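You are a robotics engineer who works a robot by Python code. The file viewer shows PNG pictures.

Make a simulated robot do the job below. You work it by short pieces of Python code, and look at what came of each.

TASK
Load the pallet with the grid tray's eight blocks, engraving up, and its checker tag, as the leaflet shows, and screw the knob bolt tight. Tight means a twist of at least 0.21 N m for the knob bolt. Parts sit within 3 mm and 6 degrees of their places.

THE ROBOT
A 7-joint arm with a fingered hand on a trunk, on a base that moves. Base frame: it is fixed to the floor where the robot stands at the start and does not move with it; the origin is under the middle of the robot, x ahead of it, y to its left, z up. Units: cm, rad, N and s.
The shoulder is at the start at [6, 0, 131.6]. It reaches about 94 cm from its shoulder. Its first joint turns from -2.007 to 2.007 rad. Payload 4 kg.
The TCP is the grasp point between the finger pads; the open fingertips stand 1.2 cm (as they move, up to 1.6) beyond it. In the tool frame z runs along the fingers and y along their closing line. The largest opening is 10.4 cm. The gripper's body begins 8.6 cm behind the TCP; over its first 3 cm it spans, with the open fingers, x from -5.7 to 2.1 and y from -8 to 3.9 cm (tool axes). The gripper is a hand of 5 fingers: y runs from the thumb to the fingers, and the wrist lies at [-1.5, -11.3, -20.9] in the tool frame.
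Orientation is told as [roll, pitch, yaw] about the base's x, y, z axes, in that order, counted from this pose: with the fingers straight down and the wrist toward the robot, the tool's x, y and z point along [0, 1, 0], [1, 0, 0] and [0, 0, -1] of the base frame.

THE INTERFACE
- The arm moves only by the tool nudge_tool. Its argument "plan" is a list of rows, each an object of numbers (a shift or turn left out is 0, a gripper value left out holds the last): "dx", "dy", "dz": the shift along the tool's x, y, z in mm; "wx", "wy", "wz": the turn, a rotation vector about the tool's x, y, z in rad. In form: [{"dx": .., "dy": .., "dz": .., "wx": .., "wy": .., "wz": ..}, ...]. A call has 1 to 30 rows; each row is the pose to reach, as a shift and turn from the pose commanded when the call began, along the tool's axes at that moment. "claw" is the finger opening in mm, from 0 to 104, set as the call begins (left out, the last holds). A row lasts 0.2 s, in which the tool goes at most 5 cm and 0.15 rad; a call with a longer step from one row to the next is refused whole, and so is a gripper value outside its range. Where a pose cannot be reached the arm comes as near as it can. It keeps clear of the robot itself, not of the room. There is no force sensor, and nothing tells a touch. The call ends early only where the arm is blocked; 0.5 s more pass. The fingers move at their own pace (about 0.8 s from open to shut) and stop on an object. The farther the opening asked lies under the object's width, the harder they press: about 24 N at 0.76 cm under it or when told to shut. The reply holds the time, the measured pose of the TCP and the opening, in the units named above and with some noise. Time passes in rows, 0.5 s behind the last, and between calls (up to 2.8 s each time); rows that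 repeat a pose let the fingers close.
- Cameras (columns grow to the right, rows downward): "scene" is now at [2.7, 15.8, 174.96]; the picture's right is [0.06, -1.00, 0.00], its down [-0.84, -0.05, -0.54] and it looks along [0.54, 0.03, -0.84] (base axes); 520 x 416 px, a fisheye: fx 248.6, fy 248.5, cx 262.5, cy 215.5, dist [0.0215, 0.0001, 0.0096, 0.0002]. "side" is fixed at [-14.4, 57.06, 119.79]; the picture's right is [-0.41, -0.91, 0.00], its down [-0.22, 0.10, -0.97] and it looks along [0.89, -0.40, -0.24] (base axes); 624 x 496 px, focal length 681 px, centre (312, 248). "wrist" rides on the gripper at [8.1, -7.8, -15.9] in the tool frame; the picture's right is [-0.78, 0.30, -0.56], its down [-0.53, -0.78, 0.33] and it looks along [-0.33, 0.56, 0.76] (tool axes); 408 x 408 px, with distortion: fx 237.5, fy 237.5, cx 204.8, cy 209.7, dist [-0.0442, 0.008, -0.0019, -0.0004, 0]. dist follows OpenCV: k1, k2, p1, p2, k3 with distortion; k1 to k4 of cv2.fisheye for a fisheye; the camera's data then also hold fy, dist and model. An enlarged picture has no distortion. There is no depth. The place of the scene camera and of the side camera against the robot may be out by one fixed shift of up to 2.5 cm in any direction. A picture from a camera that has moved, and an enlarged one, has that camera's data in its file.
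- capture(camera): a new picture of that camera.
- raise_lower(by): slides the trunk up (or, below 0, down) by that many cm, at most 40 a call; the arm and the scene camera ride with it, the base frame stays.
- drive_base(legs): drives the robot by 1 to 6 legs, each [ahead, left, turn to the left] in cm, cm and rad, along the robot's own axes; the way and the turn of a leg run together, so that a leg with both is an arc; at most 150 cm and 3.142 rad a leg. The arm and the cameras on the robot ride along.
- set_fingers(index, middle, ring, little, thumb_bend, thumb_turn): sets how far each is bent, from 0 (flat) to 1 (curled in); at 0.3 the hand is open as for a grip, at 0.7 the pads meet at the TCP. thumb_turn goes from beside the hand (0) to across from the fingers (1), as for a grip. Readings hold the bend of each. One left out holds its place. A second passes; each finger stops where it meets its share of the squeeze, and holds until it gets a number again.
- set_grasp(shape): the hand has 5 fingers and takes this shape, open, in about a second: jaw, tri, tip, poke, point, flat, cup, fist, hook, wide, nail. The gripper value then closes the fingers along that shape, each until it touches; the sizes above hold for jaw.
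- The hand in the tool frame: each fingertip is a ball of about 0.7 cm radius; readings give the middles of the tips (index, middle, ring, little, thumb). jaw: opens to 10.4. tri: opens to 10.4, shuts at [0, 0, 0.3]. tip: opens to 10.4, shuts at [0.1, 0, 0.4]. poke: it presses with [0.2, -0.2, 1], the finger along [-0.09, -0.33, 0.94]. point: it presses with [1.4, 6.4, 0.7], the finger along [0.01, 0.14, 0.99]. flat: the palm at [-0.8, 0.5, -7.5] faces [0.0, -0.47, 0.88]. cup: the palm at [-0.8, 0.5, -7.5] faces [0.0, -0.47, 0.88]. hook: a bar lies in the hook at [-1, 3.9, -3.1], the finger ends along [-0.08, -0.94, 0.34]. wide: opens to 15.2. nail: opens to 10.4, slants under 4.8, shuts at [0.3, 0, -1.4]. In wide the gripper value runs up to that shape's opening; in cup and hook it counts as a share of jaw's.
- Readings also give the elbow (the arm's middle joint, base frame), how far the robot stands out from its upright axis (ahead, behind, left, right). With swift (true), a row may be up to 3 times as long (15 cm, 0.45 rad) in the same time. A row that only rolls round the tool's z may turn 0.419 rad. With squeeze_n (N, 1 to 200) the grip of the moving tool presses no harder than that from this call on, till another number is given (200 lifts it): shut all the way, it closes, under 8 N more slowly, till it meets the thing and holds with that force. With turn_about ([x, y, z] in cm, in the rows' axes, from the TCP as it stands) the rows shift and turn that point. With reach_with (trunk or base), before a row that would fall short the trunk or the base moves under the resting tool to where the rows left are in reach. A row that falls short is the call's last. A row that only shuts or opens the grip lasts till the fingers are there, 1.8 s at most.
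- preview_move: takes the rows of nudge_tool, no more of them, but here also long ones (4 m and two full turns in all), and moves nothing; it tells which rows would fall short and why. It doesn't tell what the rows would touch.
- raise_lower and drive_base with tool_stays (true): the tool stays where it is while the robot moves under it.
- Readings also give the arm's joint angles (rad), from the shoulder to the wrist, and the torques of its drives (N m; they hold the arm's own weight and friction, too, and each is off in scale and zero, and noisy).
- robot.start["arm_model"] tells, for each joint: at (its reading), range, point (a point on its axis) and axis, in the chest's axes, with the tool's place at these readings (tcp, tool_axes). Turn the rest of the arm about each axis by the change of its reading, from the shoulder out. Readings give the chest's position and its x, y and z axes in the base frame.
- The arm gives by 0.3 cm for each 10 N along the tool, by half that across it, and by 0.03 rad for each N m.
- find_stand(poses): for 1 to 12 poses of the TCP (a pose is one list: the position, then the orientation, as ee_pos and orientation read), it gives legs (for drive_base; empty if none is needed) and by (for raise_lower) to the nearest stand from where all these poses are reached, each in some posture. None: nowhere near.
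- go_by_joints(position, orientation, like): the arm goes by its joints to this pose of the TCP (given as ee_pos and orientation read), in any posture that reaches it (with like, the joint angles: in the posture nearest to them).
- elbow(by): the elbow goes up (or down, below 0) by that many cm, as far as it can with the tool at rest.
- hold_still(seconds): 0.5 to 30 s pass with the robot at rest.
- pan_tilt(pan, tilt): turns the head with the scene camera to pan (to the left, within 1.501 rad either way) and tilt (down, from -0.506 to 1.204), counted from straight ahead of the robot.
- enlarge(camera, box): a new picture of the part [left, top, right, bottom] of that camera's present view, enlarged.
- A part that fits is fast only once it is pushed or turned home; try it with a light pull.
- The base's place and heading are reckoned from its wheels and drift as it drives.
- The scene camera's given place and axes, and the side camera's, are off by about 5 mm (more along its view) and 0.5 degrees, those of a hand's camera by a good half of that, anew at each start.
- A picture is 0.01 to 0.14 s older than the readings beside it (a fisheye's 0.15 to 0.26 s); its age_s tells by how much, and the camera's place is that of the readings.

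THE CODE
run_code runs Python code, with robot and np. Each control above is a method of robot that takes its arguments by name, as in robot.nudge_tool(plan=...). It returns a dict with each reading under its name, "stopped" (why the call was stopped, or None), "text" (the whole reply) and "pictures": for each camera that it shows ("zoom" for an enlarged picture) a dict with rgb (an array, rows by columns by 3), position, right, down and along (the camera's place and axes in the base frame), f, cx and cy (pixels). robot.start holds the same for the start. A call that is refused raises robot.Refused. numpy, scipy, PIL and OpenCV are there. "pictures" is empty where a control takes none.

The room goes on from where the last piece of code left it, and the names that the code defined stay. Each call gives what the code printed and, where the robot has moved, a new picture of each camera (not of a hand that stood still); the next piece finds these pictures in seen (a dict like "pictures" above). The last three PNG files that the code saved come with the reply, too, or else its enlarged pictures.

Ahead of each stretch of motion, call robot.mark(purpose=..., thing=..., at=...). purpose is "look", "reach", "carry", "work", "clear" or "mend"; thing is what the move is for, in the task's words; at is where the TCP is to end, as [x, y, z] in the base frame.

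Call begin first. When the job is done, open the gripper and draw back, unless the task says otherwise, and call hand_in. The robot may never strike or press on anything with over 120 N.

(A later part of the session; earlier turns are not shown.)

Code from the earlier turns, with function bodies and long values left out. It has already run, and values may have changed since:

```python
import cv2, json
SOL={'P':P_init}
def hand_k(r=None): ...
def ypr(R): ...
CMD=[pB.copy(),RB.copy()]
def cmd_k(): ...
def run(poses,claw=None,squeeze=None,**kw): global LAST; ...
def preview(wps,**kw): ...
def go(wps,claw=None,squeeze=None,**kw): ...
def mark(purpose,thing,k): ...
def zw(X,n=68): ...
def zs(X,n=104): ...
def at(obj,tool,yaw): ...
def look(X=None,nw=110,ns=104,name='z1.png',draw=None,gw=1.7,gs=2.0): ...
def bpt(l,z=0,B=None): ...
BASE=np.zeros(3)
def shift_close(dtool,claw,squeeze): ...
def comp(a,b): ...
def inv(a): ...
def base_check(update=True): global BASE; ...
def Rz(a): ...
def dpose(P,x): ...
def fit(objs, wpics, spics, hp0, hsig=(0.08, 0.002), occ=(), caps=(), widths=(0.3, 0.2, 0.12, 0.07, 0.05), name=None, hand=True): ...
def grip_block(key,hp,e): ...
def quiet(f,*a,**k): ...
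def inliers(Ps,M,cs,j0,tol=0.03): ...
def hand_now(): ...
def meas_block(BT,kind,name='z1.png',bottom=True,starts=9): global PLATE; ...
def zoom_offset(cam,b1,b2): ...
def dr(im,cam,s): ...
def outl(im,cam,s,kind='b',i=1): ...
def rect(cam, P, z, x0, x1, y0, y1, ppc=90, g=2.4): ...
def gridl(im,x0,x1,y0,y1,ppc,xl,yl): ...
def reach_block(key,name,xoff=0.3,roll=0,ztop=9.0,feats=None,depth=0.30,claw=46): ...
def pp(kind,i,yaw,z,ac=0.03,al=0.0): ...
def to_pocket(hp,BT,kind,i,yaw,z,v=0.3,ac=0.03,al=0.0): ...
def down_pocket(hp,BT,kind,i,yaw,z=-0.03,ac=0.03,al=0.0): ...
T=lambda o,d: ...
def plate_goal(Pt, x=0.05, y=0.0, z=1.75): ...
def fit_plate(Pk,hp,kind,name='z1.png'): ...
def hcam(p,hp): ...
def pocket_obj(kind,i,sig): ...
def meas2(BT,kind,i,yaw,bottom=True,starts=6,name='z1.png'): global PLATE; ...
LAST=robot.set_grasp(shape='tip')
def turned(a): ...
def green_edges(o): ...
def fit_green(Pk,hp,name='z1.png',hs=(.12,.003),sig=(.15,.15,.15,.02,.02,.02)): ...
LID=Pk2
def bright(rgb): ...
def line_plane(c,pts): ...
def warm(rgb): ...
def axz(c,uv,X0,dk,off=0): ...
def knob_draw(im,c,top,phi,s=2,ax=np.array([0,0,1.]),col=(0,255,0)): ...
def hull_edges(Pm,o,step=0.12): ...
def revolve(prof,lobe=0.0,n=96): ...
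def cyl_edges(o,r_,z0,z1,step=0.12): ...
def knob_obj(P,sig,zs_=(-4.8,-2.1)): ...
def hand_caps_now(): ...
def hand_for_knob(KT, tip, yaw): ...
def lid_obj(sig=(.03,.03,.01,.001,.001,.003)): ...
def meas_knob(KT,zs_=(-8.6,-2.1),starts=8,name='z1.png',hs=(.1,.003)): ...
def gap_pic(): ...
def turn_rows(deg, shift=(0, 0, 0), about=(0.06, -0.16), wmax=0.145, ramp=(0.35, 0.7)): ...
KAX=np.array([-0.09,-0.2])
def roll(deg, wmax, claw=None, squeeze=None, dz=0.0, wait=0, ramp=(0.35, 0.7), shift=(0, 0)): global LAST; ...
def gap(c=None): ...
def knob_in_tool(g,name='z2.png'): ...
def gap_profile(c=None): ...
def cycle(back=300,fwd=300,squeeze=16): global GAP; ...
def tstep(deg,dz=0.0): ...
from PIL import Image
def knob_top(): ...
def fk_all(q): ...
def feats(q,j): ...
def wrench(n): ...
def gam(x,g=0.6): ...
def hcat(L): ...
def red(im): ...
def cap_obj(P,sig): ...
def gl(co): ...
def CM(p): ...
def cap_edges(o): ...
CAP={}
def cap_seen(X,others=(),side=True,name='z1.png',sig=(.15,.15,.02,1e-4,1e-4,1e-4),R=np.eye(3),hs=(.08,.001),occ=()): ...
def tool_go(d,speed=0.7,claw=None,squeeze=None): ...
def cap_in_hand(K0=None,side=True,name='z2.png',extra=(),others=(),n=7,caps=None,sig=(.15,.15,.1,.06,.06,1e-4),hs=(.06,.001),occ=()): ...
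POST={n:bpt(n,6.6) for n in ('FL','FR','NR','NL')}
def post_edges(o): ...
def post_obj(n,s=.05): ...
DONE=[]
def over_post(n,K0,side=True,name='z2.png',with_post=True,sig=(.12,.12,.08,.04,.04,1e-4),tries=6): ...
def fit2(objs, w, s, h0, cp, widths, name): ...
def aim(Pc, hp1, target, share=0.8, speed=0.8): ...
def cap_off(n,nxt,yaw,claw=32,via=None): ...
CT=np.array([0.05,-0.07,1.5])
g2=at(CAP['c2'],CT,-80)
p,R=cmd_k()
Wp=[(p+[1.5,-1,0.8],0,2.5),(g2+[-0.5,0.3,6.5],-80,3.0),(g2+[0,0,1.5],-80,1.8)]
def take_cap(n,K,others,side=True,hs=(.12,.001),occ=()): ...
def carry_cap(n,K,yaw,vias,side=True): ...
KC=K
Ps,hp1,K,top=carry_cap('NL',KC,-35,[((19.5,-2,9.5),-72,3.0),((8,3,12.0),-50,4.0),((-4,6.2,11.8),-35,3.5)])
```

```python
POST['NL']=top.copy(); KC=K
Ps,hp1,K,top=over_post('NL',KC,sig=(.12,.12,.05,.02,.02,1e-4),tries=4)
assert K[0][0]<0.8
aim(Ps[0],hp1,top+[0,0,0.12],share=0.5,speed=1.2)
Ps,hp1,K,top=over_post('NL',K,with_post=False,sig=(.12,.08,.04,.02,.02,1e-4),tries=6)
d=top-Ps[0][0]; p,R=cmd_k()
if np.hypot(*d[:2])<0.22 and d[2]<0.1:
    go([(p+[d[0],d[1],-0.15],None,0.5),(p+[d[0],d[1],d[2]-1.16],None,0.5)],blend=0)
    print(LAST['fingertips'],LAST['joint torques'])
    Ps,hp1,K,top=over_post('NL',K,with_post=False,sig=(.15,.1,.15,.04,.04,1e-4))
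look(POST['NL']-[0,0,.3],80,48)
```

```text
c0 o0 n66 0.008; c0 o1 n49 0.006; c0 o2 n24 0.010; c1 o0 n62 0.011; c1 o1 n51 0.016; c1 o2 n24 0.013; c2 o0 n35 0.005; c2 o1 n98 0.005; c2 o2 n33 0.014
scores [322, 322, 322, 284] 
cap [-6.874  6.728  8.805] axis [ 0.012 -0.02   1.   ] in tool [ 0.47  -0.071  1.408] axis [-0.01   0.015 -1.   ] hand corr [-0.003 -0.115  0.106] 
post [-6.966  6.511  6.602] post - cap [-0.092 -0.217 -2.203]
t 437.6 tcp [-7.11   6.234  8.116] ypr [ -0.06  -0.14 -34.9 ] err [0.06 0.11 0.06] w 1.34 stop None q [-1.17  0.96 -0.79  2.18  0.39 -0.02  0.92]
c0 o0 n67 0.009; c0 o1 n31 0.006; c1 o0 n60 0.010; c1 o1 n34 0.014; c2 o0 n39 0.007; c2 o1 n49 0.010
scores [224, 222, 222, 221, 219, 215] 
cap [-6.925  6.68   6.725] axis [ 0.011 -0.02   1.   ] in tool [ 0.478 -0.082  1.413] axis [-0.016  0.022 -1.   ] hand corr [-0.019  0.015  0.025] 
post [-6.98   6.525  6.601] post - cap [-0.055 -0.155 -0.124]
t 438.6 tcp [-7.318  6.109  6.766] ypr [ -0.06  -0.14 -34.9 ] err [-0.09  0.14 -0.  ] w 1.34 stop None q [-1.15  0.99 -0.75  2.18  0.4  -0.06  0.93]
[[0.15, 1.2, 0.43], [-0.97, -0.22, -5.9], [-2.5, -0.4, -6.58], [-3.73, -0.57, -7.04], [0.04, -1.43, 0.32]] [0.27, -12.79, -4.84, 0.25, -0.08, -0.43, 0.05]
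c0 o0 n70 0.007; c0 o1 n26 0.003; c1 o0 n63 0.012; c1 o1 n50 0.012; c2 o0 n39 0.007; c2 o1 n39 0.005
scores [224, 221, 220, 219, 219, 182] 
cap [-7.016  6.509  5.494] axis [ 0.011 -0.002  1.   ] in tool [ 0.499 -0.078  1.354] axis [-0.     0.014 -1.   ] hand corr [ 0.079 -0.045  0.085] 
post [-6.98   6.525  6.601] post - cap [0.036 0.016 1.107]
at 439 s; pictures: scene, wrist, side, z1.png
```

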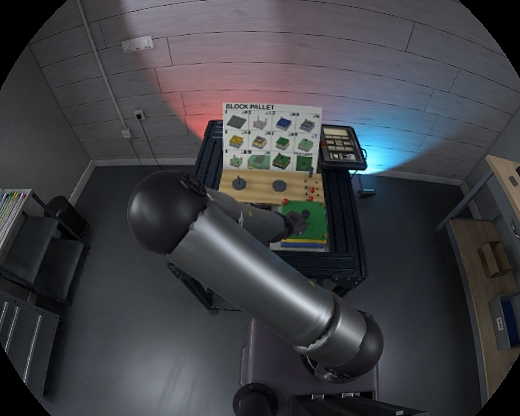

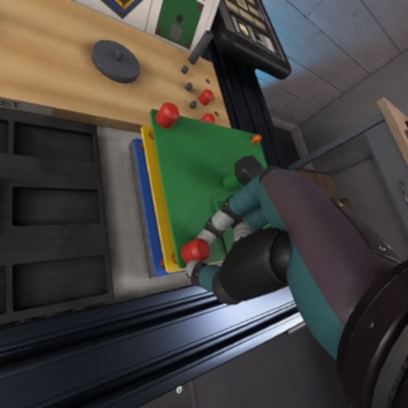

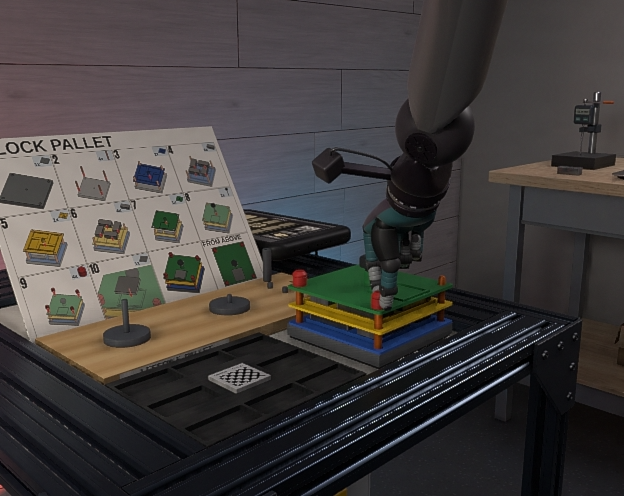

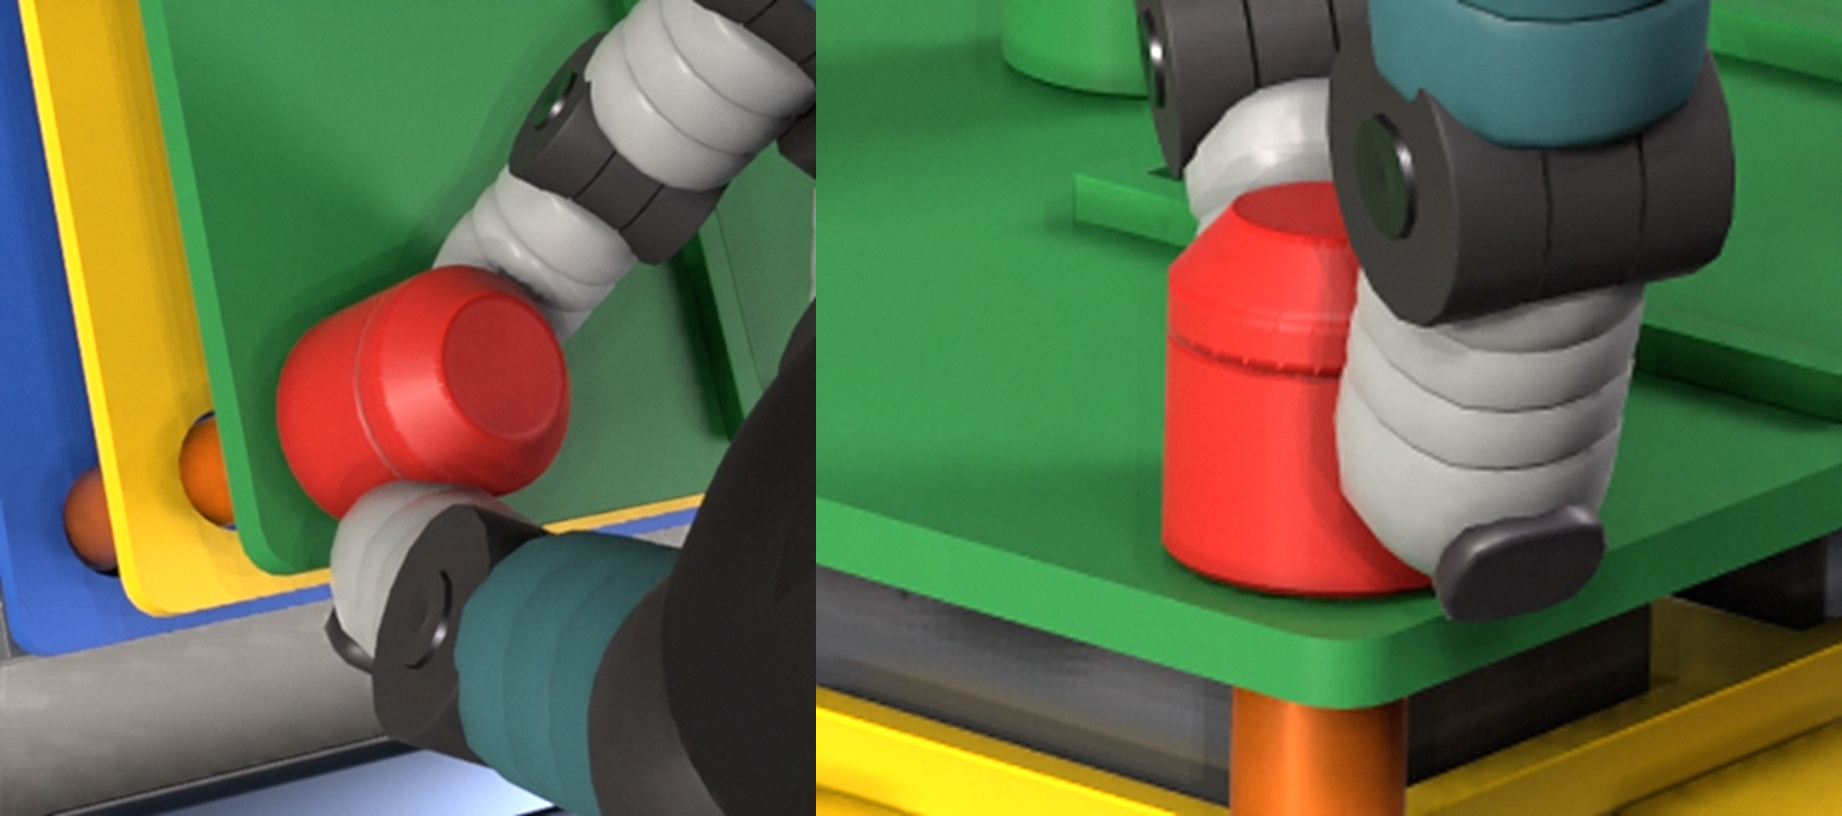

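```python
def press_cap(n,K,dz=0.27,side=True):
    p,R=cmd_k(); go([(p+[0,0,-dz],None,0.2)]); print(LAST['fingertips'],LAST['joint torques'])
    return over_post(n,K,with_post=False,side=side,sig=(.1,.1,.1,.04,.04,1e-4),tries=3)
Ps,hp1,K,top=press_cap('NL',K)
look(POST['NL']-[0,0,.3],80,48,'g.png')
assert Ps[0][0][2]<5.53
cap_off('NL',None,None)
CT=np.array([0.0,-0.07,1.5])
g3=at(CAP['c3'],CT,5); mark('reach','red cap',g3)
p,R=cmd_k()
Wp=[(p+[1.2,-0.3,2.0],-32,2.5),((8,1.5,11.8),-10,4.0),(g3+[-0.6,0.3,8.0],5,3.5),(g3+[0,0,1.5],5,1.8)]
preview(Wp,blend=1.5); go(Wp,blend=1.5)
P,hp1,K=cap_seen(CAP['c3'],[CAP['c4']],side=False,sig=(.03,.03,.01,1e-4,1e-4,1e-4),hs=(.12,.001))
```

```text
t 439.5 tcp [-7.521  5.855  6.496] ypr [ -0.23  -0.26 -35.07] err [-0.3  -0.11 -0.  ] w 1.26 stop None q [-1.14  1.   -0.75  2.18  0.4  -0.06  0.93]
[[0.16, 0.66, 0.19], [-0.97, -0.22, -5.9], [-2.5, -0.4, -6.58], [-3.73, -0.57, -7.04], [-0.05, -0.84, 0.09]] [-1.99, -15.72, -4.01, -3.98, 0.06, -1.53, 0.31]
c0 o0 n17 0.020; c0 o1 n5 0.009; c1 o0 n30 0.019; c1 o1 n18 0.024; c2 o0 n21 0.014; c2 o1 n21 0.013
scores [66, 64, 53] 
cap [-7.23   6.295  5.163] axis [0.033 0.006 0.999] in tool [ 0.487 -0.093  1.249] axis [ 0.015  0.026 -1.   ] hand corr [ 0.09  -0.002 -0.08 ] 
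post [-6.98   6.525  6.601] post - cap [0.25  0.231 1.439]
t 442.1 tcp [-7.216  6.007  9.316] ypr [ -0.17  -0.26 -34.96] err [0.01 0.04 0.02] w 3.18 stop None q [-1.19  0.92 -0.82  2.2   0.38  0.    0.91]
13 rows every row is in reach
fingertips at the last pose, as now bent (base frame): [[83.8, 16.3, 88.8], [81.7, 14.4, 93.9], [82.1, 12.8, 94.7], [82.5, 11.7, 95.3], [79.5, 14.3, 88.9]]
t 445.1 tcp [17.883 -5.111  2.702] ypr [ 0.08 -0.04  4.92] err [-0.02 -0.08 -0.  ] w 3.18 stop None q [ 0.22  1.13  0.18  1.39 -0.47 -0.    0.19]
c0 o0 n87 0.009
cap [17.83  -5.052 -0.296] axis [0. 0. 1.] in tool [-0.092 -0.051  3.055] hand corr [-0.006  0.164  0.057] [0.05, 2.3, 0.44] [0.07, -2.48, 0.36]
at 445 s; pictures: scene, wrist, side, g.png, z1.png
```

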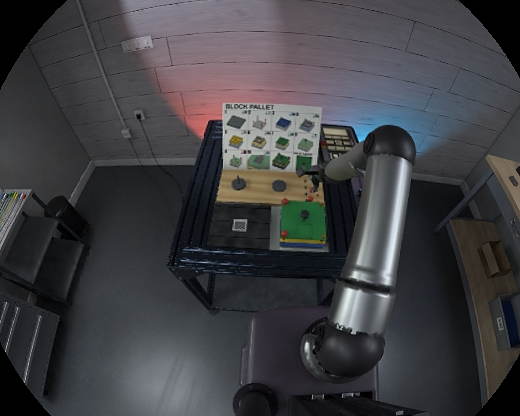

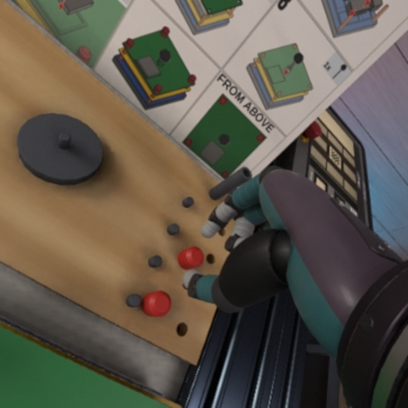

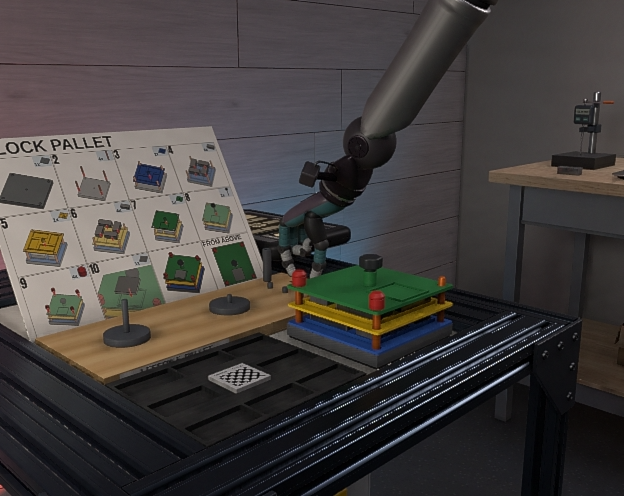

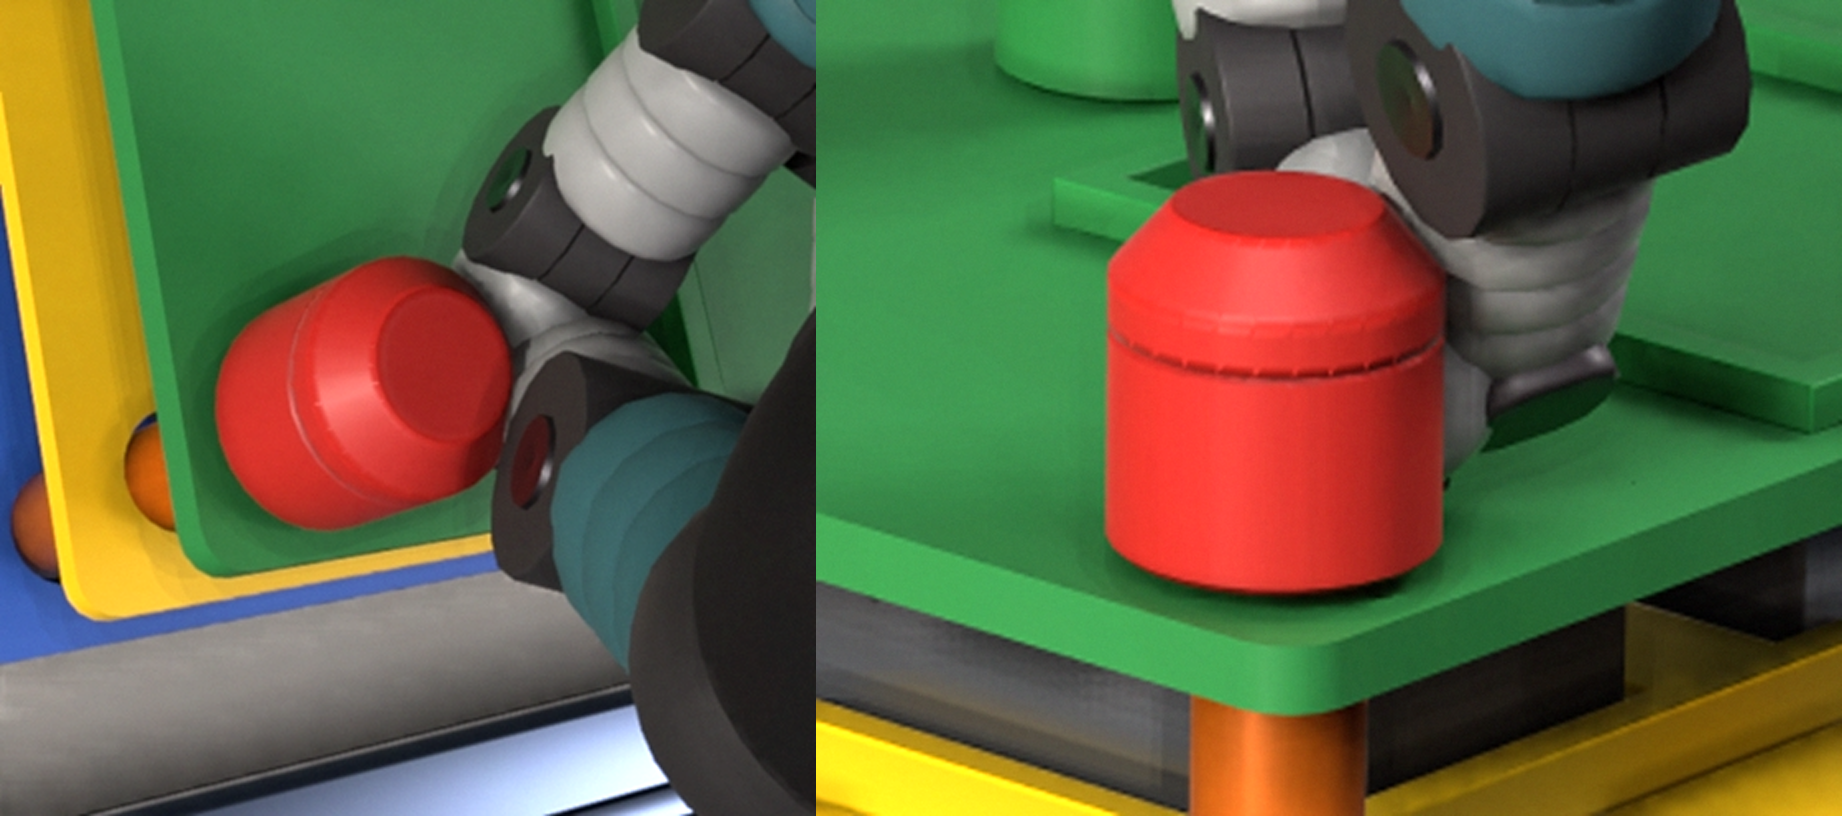

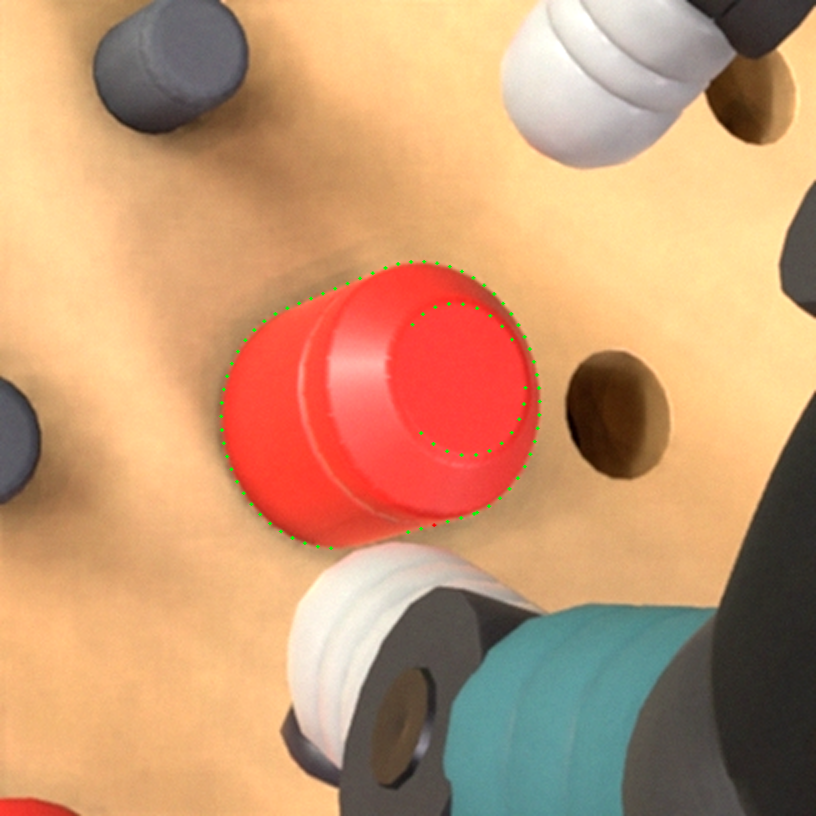

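```python
B_old=BASE.copy(); base_check(update=False)
print('old',B_old[:2],np.degrees(B_old[2]))
def side_cap_z(n,B):
    X=bpt(n,5.46,B); best=None
    for dz in (-.1,0,.1):
        Ps,hp1,M,cs=quiet(fit,[cap_obj((X+[0,0,dz],np.eye(3)),(.04,.04,.2,.01,.01,1e-4))],[],[zs(X+[0,0,1],32)],hand_k(),hand=False,name='z2.png'); sc=inliers(Ps,M,cs,0)
        if best is None or sc>best[0]: best=(sc,Ps[0])
    print(n,'cap at',best[1][0],'post',X,'score',int(best[0]))
a=zs(np.array([0,0,2.]),200); Image.fromarray(cv2.resize(gam(a['rgb']),None,fx=2,fy=2,interpolation=cv2.INTER_CUBIC)).save('g.png')
```

```text
base [-0.153 -0.051] -0.06 match [0.88, 0.81, 0.9] res 2.04
old [-0.134 -0.151] 0.7031397589034737
at 445 s; pictures: g.png
```

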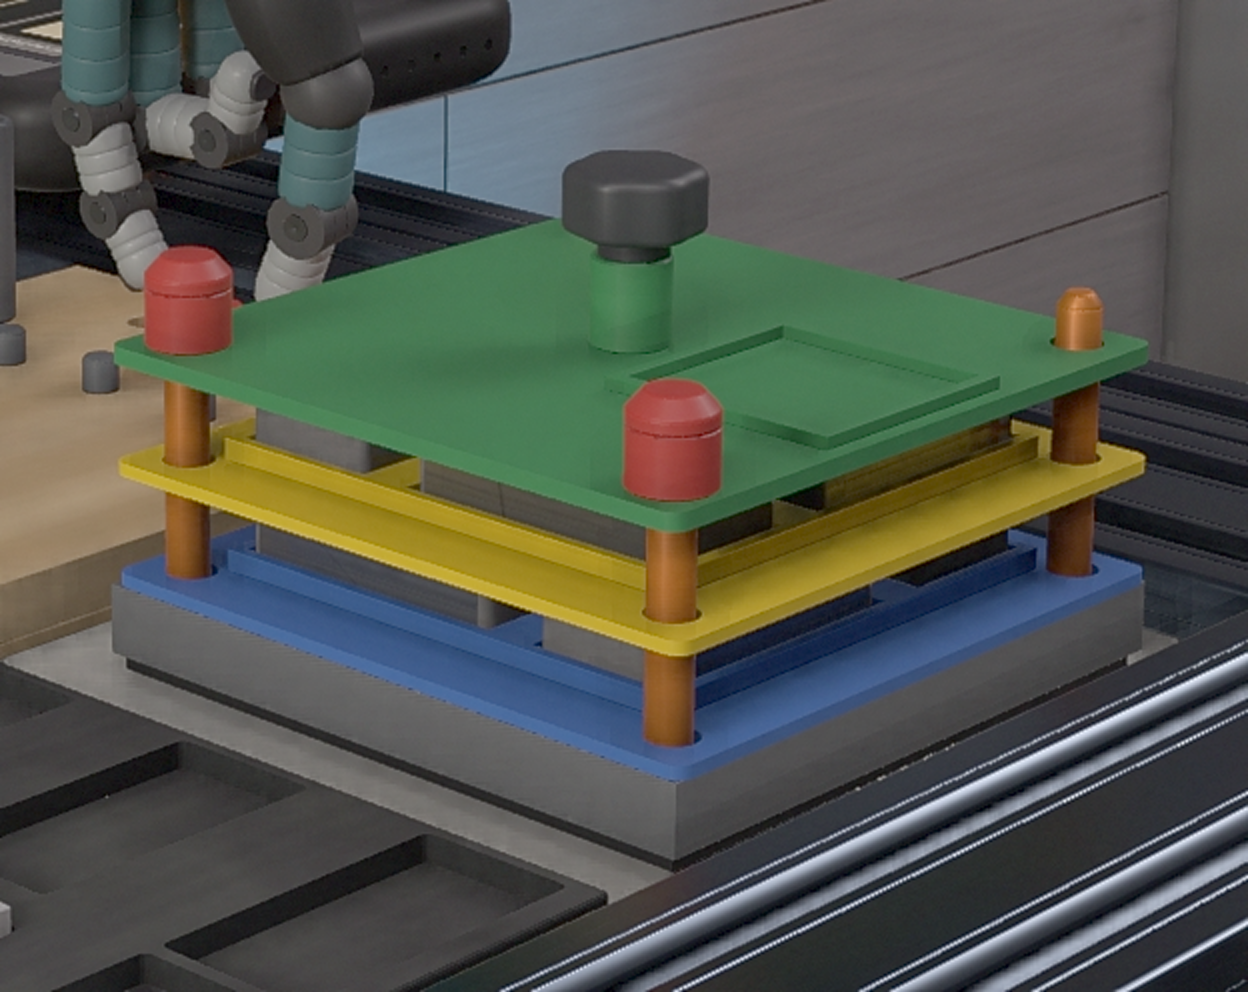

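```python
base_check(); dth=BASE[2]-B_old[2]
def mv(X): return np.r_[BASE[:2],0]+Rz(dth)@(np.asarray(X,float)-np.r_[B_old[:2],0])
L1=(mv(LID[0]),Rz(dth)@LID[1]); print('lid moved',L1[0],np.degrees(np.arctan2(L1[1][1,0],L1[1][0,0])))
LID_old=LID; LID=L1
sp=[zs(np.array(x),104) for x in [(4,6,5.4),(-6,5,5.4),(-6,-4,5.4)]]
cp=[(np.r_[KAX,8.4],np.r_[KAX,8.9],1.7)]+[(mv(POST[m])-[0,0,.5],mv(POST[m])+[0,0,.1],1.1 if m in DONE else .6) for m in POST]
Ps,hp1,M,cs=fit([lid_obj((.1,.1,.005,.0005,.0005,.01))],[],sp,hand_k(),caps=cp,widths=(.2,.12,.07,.05),name='z1.png')
print('lid fit',Ps[0][0],np.degrees(np.arctan2(Ps[0][1][1,0],Ps[0][1][0,0])))
LID=Ps[0]
for n in POST: POST[n]=mv(POST[n])
KAX=mv(np.r_[KAX,0])[:2]; KNOBC=[(np.r_[KAX,8.4],np.r_[KAX,8.9],1.7)]
for n in DONE: side_cap_z(n,BASE)
print(POST)
```

```text
base [-0.153 -0.051] -0.06 match [0.88, 0.81, 0.9] res 2.05
lid moved [-0.085 -0.116  5.434] 179.82118399685575
c0 o0 n100 0.005; c1 o0 n186 0.005; c2 o0 n158 0.006
lid fit [-0.094 -0.058  5.434] 179.35078418430405
FL cap at [6.613 6.698 5.522] post [6.645 6.733 5.46 ] score 65
NL cap at [-6.887  6.791  5.479] post [-6.937  6.748  5.46 ] score 65
{'FL': array([6.641, 6.723, 6.599]), 'FR': array([ 6.63, -6.85,  6.6 ]), 'NR': array([-6.952, -6.835,  6.6  ]), 'NL': array([-6.91 ,  6.716,  6.601])}
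at 445 s; pictures: z2.png
```

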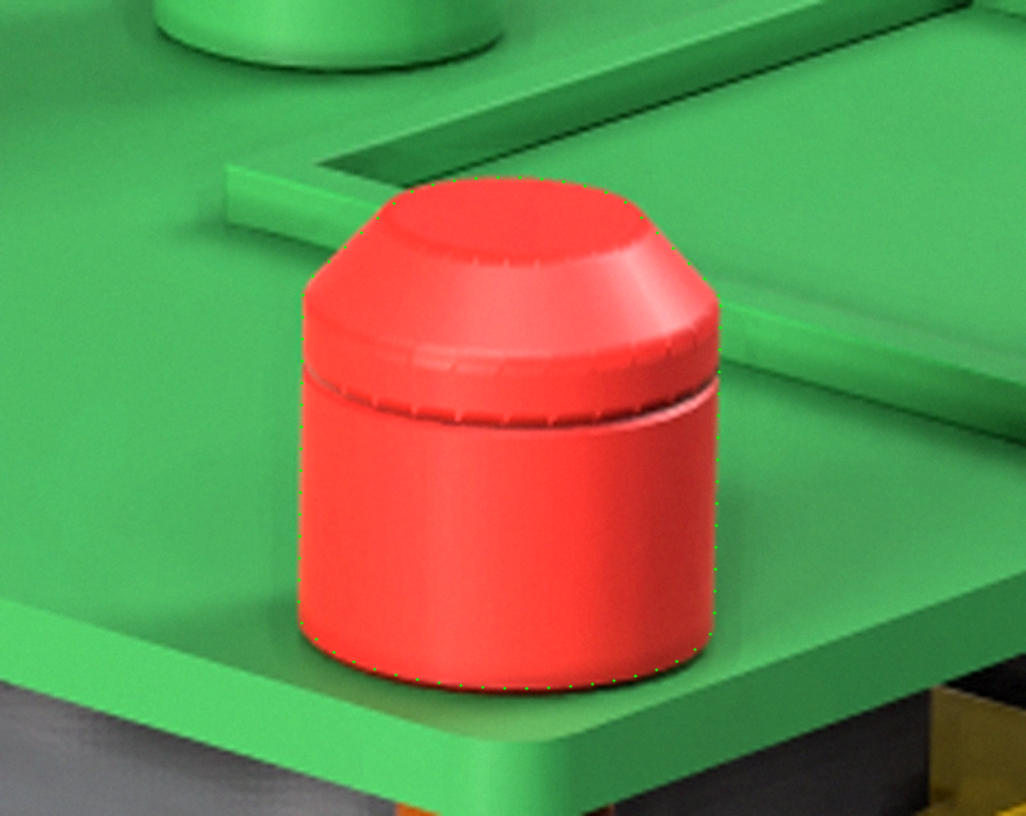

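```python
P,hp1,K=cap_seen(CAP['c3'],[CAP['c4']],side=False,sig=(.03,.03,.01,1e-4,1e-4,1e-4),hs=(.12,.001))
CT=np.array([0.01,-0.08,1.5])
tool_go(K[0]-CT)
P,hp1,K=cap_seen(CAP['c3'],[CAP['c4']],side=False,sig=(.03,.03,.01,1e-4,1e-4,1e-4),hs=(.12,.001))
d=K[0]-CT; print('d',d); assert abs(d).max()<0.35
d=np.where(abs(d)>[0.05,0.08,0.12],d,0); r=shift_close(d,0,16); assert 1.1<r['width']<2.0
Ps,hp1,K=cap_in_hand(K0=(CT+[-.08,-.08,-.1],np.diag([1.,-1,-1])),others=[CAP['c4']],side=False,hs=(.01,.001),n=8,sig=(.2,.2,.04,.03,.03,1e-4))
```

```text
c0 o0 n86 0.009
cap [17.83  -5.052 -0.296] axis [0. 0. 1.] in tool [-0.092 -0.051  3.054] hand corr [-0.006  0.163  0.056] [0.05, 2.3, 0.44] [0.07, -2.48, 0.36]
t 446.1 tcp [17.842 -4.989  1.142] ypr [0.08 0.08 4.92] err [-0.09  0.15 -0.01] w 3.18 stop None q [ 0.21  1.17  0.17  1.37 -0.47 -0.02  0.19]
c0 o0 n88 0.005
cap [17.834 -5.042 -0.296] axis [0. 0. 1.] in tool [-0.054  0.05   1.478] hand corr [-0.059  0.001  0.04 ] [0.05, 2.3, 0.44] [0.07, -2.48, 0.36]
d [-0.064  0.13  -0.022]
t 447.0 tcp [18.034 -5.018  1.042] ypr [ 0.08 -0.04  4.92] err [-0.04  0.17 -0.11] w 1.64 stop None q [ 0.21  1.18  0.18  1.36 -0.47 -0.02  0.19]
[[0.08, 1.31, 0.32], [-0.98, -0.39, -4.77], [-2.5, -0.72, -5.59], [-3.73, -0.78, -6.19], [0.0, -1.69, 0.33]]
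c0 o0 n72 0.009
scores [60, 59, 59, 59, 58, 58, 57, 56] cap [17.849 -5.084 -0.324] axis [-0.016  0.022  1.   ] in tool [-0.047 -0.189  1.367] axis [ 0.02  -0.015 -1.   ] hand corr [ 0. -0.  0.]
at 447 s; pictures: scene, wrist, side, z1.png, z2.png
```

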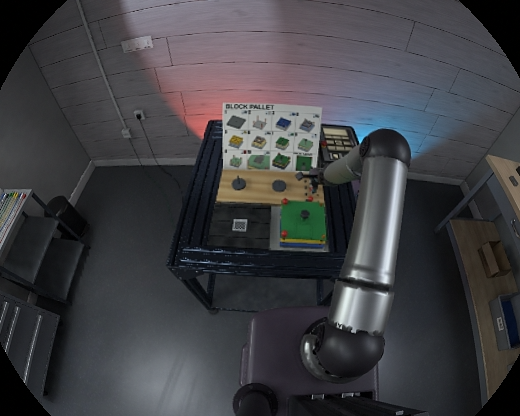

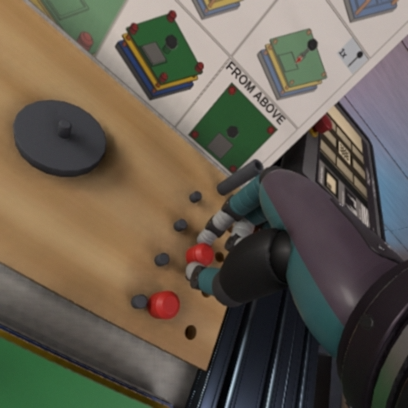

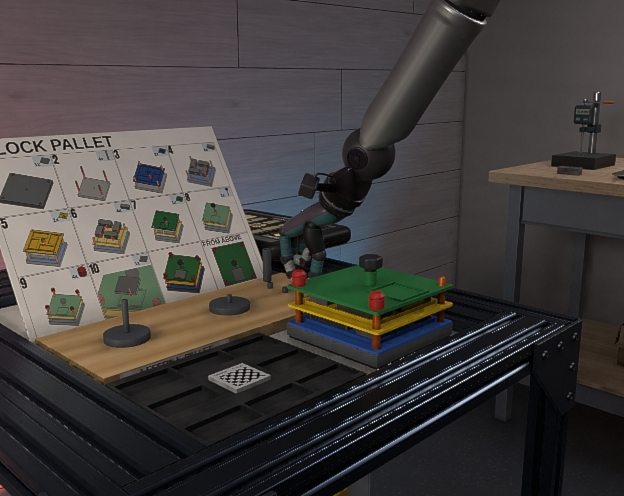

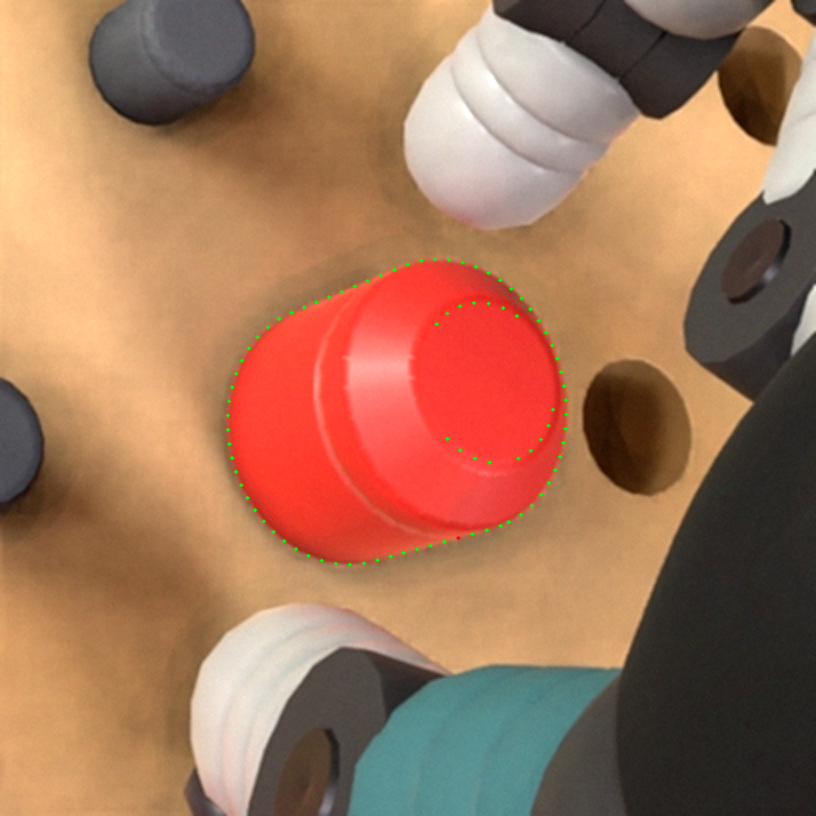

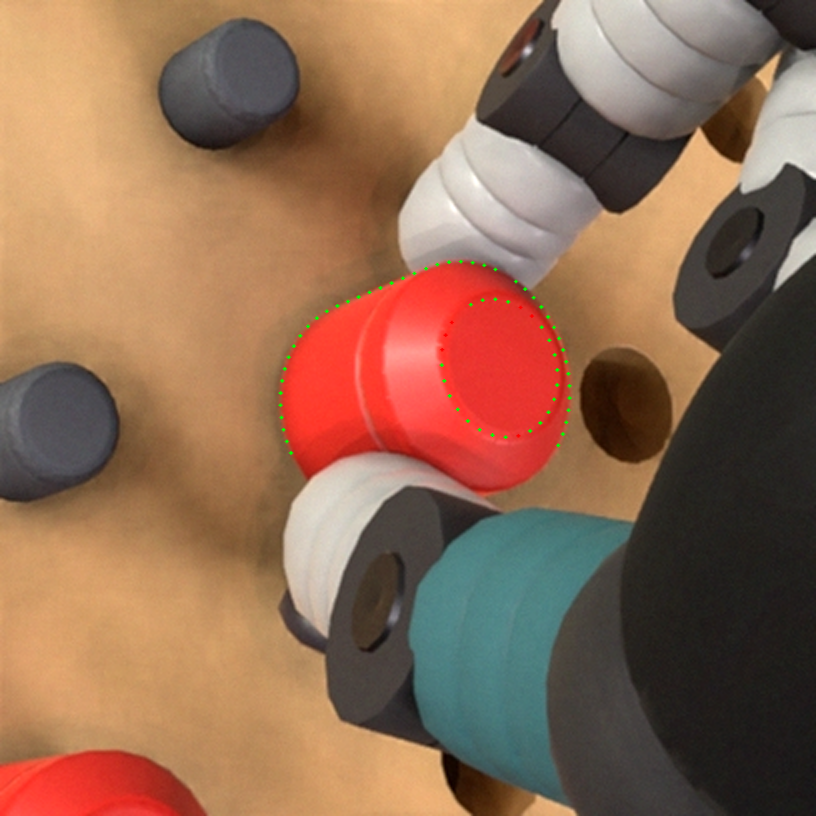

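```python
KC=(np.array([-0.1,-0.18,1.33]),K[1])
Ps,hp1,K,top=carry_cap('NR',KC,20,[((16.3,-5.3,9.3),8,3.0),((6,-6.3,10.8),15,4.0),((-4.5,-6.6,10.9),20,3.5)])
look(POST['NR']+[0,0,1.2],90,56)
```

```text
13 rows every row is in reach
fingertips at the last pose, as now bent (base frame): [[60.1, 5.9, 96.0], [59.4, 4.1, 101.2], [60.3, 2.7, 102.0], [61.0, 1.7, 102.6], [57.9, 3.9, 96.1]]
t 450.8 tcp [-6.7   -6.583  9.882] ypr [ 0.26  0.07 20.16] err [ 0.12  0.09 -0.05] w 1.52 stop None q [ 0.69  0.7   0.4   2.24 -0.68 -0.3  -0.09]
c0 o0 n63 0.008; c0 o1 n32 0.006; c0 o2 n7 0.008; c1 o0 n58 0.021; c1 o1 n140 0.013; c1 o2 n5 0.062; c2 o0 n26 0.011; c2 o1 n32 0.004; c2 o2 n33 0.006
scores [302, 294, 293, 292, 289, 287, 281, 280] 
cap [-6.865 -6.591  8.589] axis [-0.024  0.026  0.999] in tool [-0.243 -0.101  1.296] axis [ 0.032 -0.014 -0.999] hand corr [-0.153  0.255  0.003] 
post [-6.976 -6.825  6.599] post - cap [-0.112 -0.234 -1.99 ]
at 451 s; pictures: scene, wrist, side, z1.png
```

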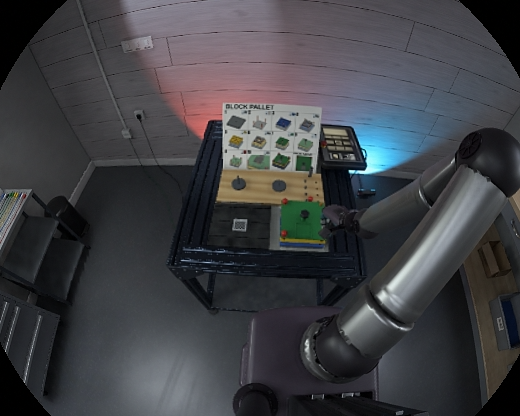

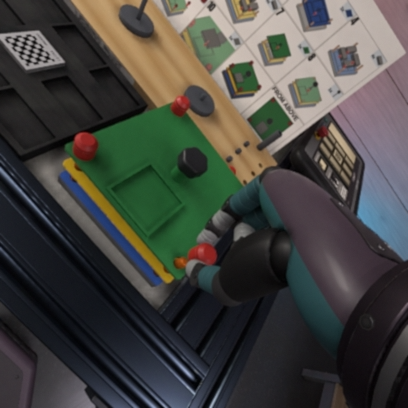

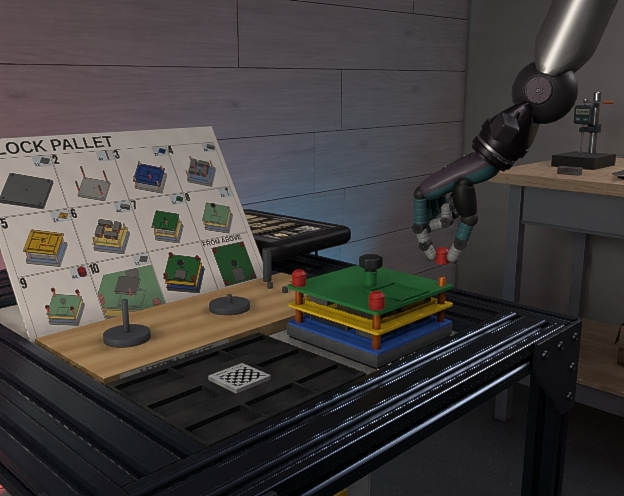

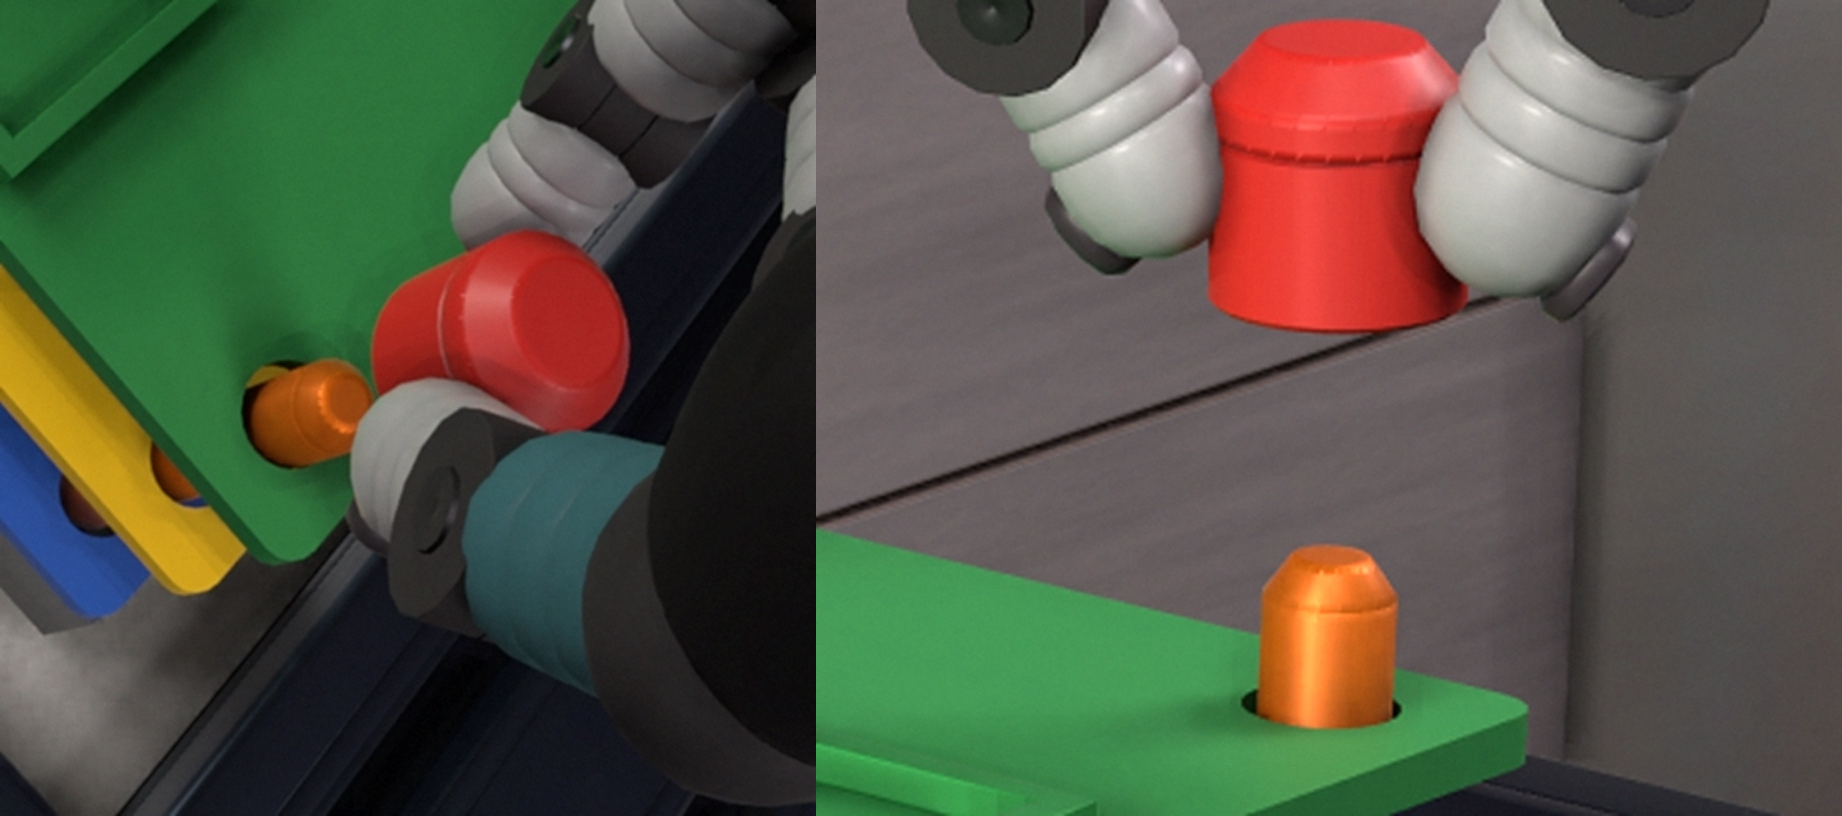

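```python
hp0=hand_k(); rng=np.random.default_rng(3)
w=[zw(np.array(x),110) for x in [(-6,-5,5.4),(-6,4,5.4),(4,4,5.4)]]
sp=[zs(np.array(x),104) for x in [(4,6,5.4),(-6,5,5.4),(-6,-4,5.4)]]
capc=comp(hp0,K)[0]
cp=KNOBC+[(POST[m]-[0,0,.5],POST[m]+[0,0,.1],1.1 if m in DONE else .6) for m in POST]+[(capc+[0,0,.6],capc+[0,0,1.3],1.2)]
res=[]
for k in range(6):
    h0=hp0 if k==0 else dpose(hp0,np.r_[rng.normal(0,.1,3),0,0,0])
    Ps,hp1,M,cs=quiet(fit,[lid_obj((.05,.05,.005,.0005,.0005,.005))],w,sp,h0,hsig=(.1,.002),caps=cp); res.append((inliers(Ps,M,cs,0),Ps[0],hp1))
    print(int(res[-1][0]),Ps[0][0],np.degrees(np.arctan2(Ps[0][1][1,0],Ps[0][1][0,0])).round(2),hp1[0]-hp0[0],ypr(hp1[1])-ypr(hp0[1]))
res.sort(key=lambda t:-t[0]); LID=res[0][1]; hpL=res[0][2]
mid=POST['NR']+[0,0,1.4]; w2=[zw(mid,90)]; s2=[zs(mid,56)]; res=[]
for k in range(8):
    Pk=dpose(comp(hpL,(np.array([-0.2,-0.15,1.3]),np.diag([1.,-1,-1]))),np.r_[rng.normal(0,.1,3),0,0,0])
    o=[cap_obj(Pk,(.15,.15,.15,.04,.04,1e-4)),post_obj('NR',.1)]
    Ps,hp1,M,cs=quiet(fit,o,w2,s2,hpL,hsig=(.02,.0005),widths=(.2,.12,.07,.05)); res.append((inliers(Ps,M,cs,0)+inliers(Ps,M,cs,1),Ps,hp1))
    print(int(res[-1][0]),Ps[0][0],Ps[0][1][:,2],Ps[1][0],comp(inv(hp1),Ps[0])[0])
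res.sort(key=lambda t:-t[0]); _,Ps,hp1=res[0]
Ps,hp1,M,cs=fit([cap_obj(Ps[0],(.1,.1,.1,.03,.03,1e-4)),dict(post_obj('NR',.05),pose=Ps[1])],w2,s2,hp1,hsig=(.02,.0005),widths=(.07,.05),name='z2.png')
K=comp(inv(hp1),Ps[0]); top=Ps[1][0]; print(Ps[0][0],Ps[0][1][:,2],top,top-Ps[0][0],K[0])
```

```text
621 [-0.092 -0.056  5.434] 179.23 [ 0.015 -0.053  0.001] [0.151 0.08  0.074]
624 [-0.086 -0.065  5.432] 179.26 [ 0.027 -0.068 -0.004] [0.171 0.081 0.111]
621 [-0.092 -0.057  5.434] 179.23 [ 0.013 -0.055  0.   ] [0.157 0.076 0.071]
680 [-0.093 -0.057  5.434] 179.26 [-0.176 -0.059  0.047] [ 0.005 -0.147  0.044]
602 [-0.093 -0.056  5.435] 179.23 [ 0.346 -0.057  0.041] [ 0.02  -0.052  0.076]
622 [-0.091 -0.059  5.434] 179.23 [ 0.02  -0.056 -0.014] [0.168 0.051 0.079]
118 [-6.855 -6.925  8.518] [-0.011  0.023  1.   ] [-6.959 -6.852  6.599] [-0.279 -0.069  1.402]
119 [-6.845 -6.931  8.516] [-0.014  0.025  1.   ] [-6.957 -6.854  6.599] [-0.286 -0.061  1.406]
118 [-6.839 -6.929  8.514] [-0.016  0.022  1.   ] [-6.958 -6.853  6.599] [-0.286 -0.056  1.408]
106 [-7.02  -6.861  8.797] [-0.016  0.031  0.999] [-6.955 -6.856  6.599] [-0.158 -0.204  1.128]
118 [-6.855 -6.927  8.52 ] [-0.012  0.024  1.   ] [-6.958 -6.852  6.599] [-0.28  -0.069  1.401]
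118 [-6.86  -6.925  8.522] [-0.009  0.024  1.   ] [-6.959 -6.852  6.599] [-0.277 -0.073  1.398]
119 [-6.849 -6.928  8.518] [-0.013  0.023  1.   ] [-6.958 -6.853  6.599] [-0.282 -0.064  1.403]
117 [-6.87  -6.919  8.522] [-0.002  0.021  1.   ] [-6.961 -6.849  6.599] [-0.27  -0.08   1.397]
c0 o0 n61 0.012; c0 o1 n24 0.006; c1 o0 n41 0.013; c1 o1 n33 0.005
[-6.843 -6.935  8.514] [-0.02   0.032  0.999] [-6.961 -6.853  6.598] [-0.117  0.083 -1.917] [-0.292 -0.057  1.402]
at 451 s; pictures: z2.png
```

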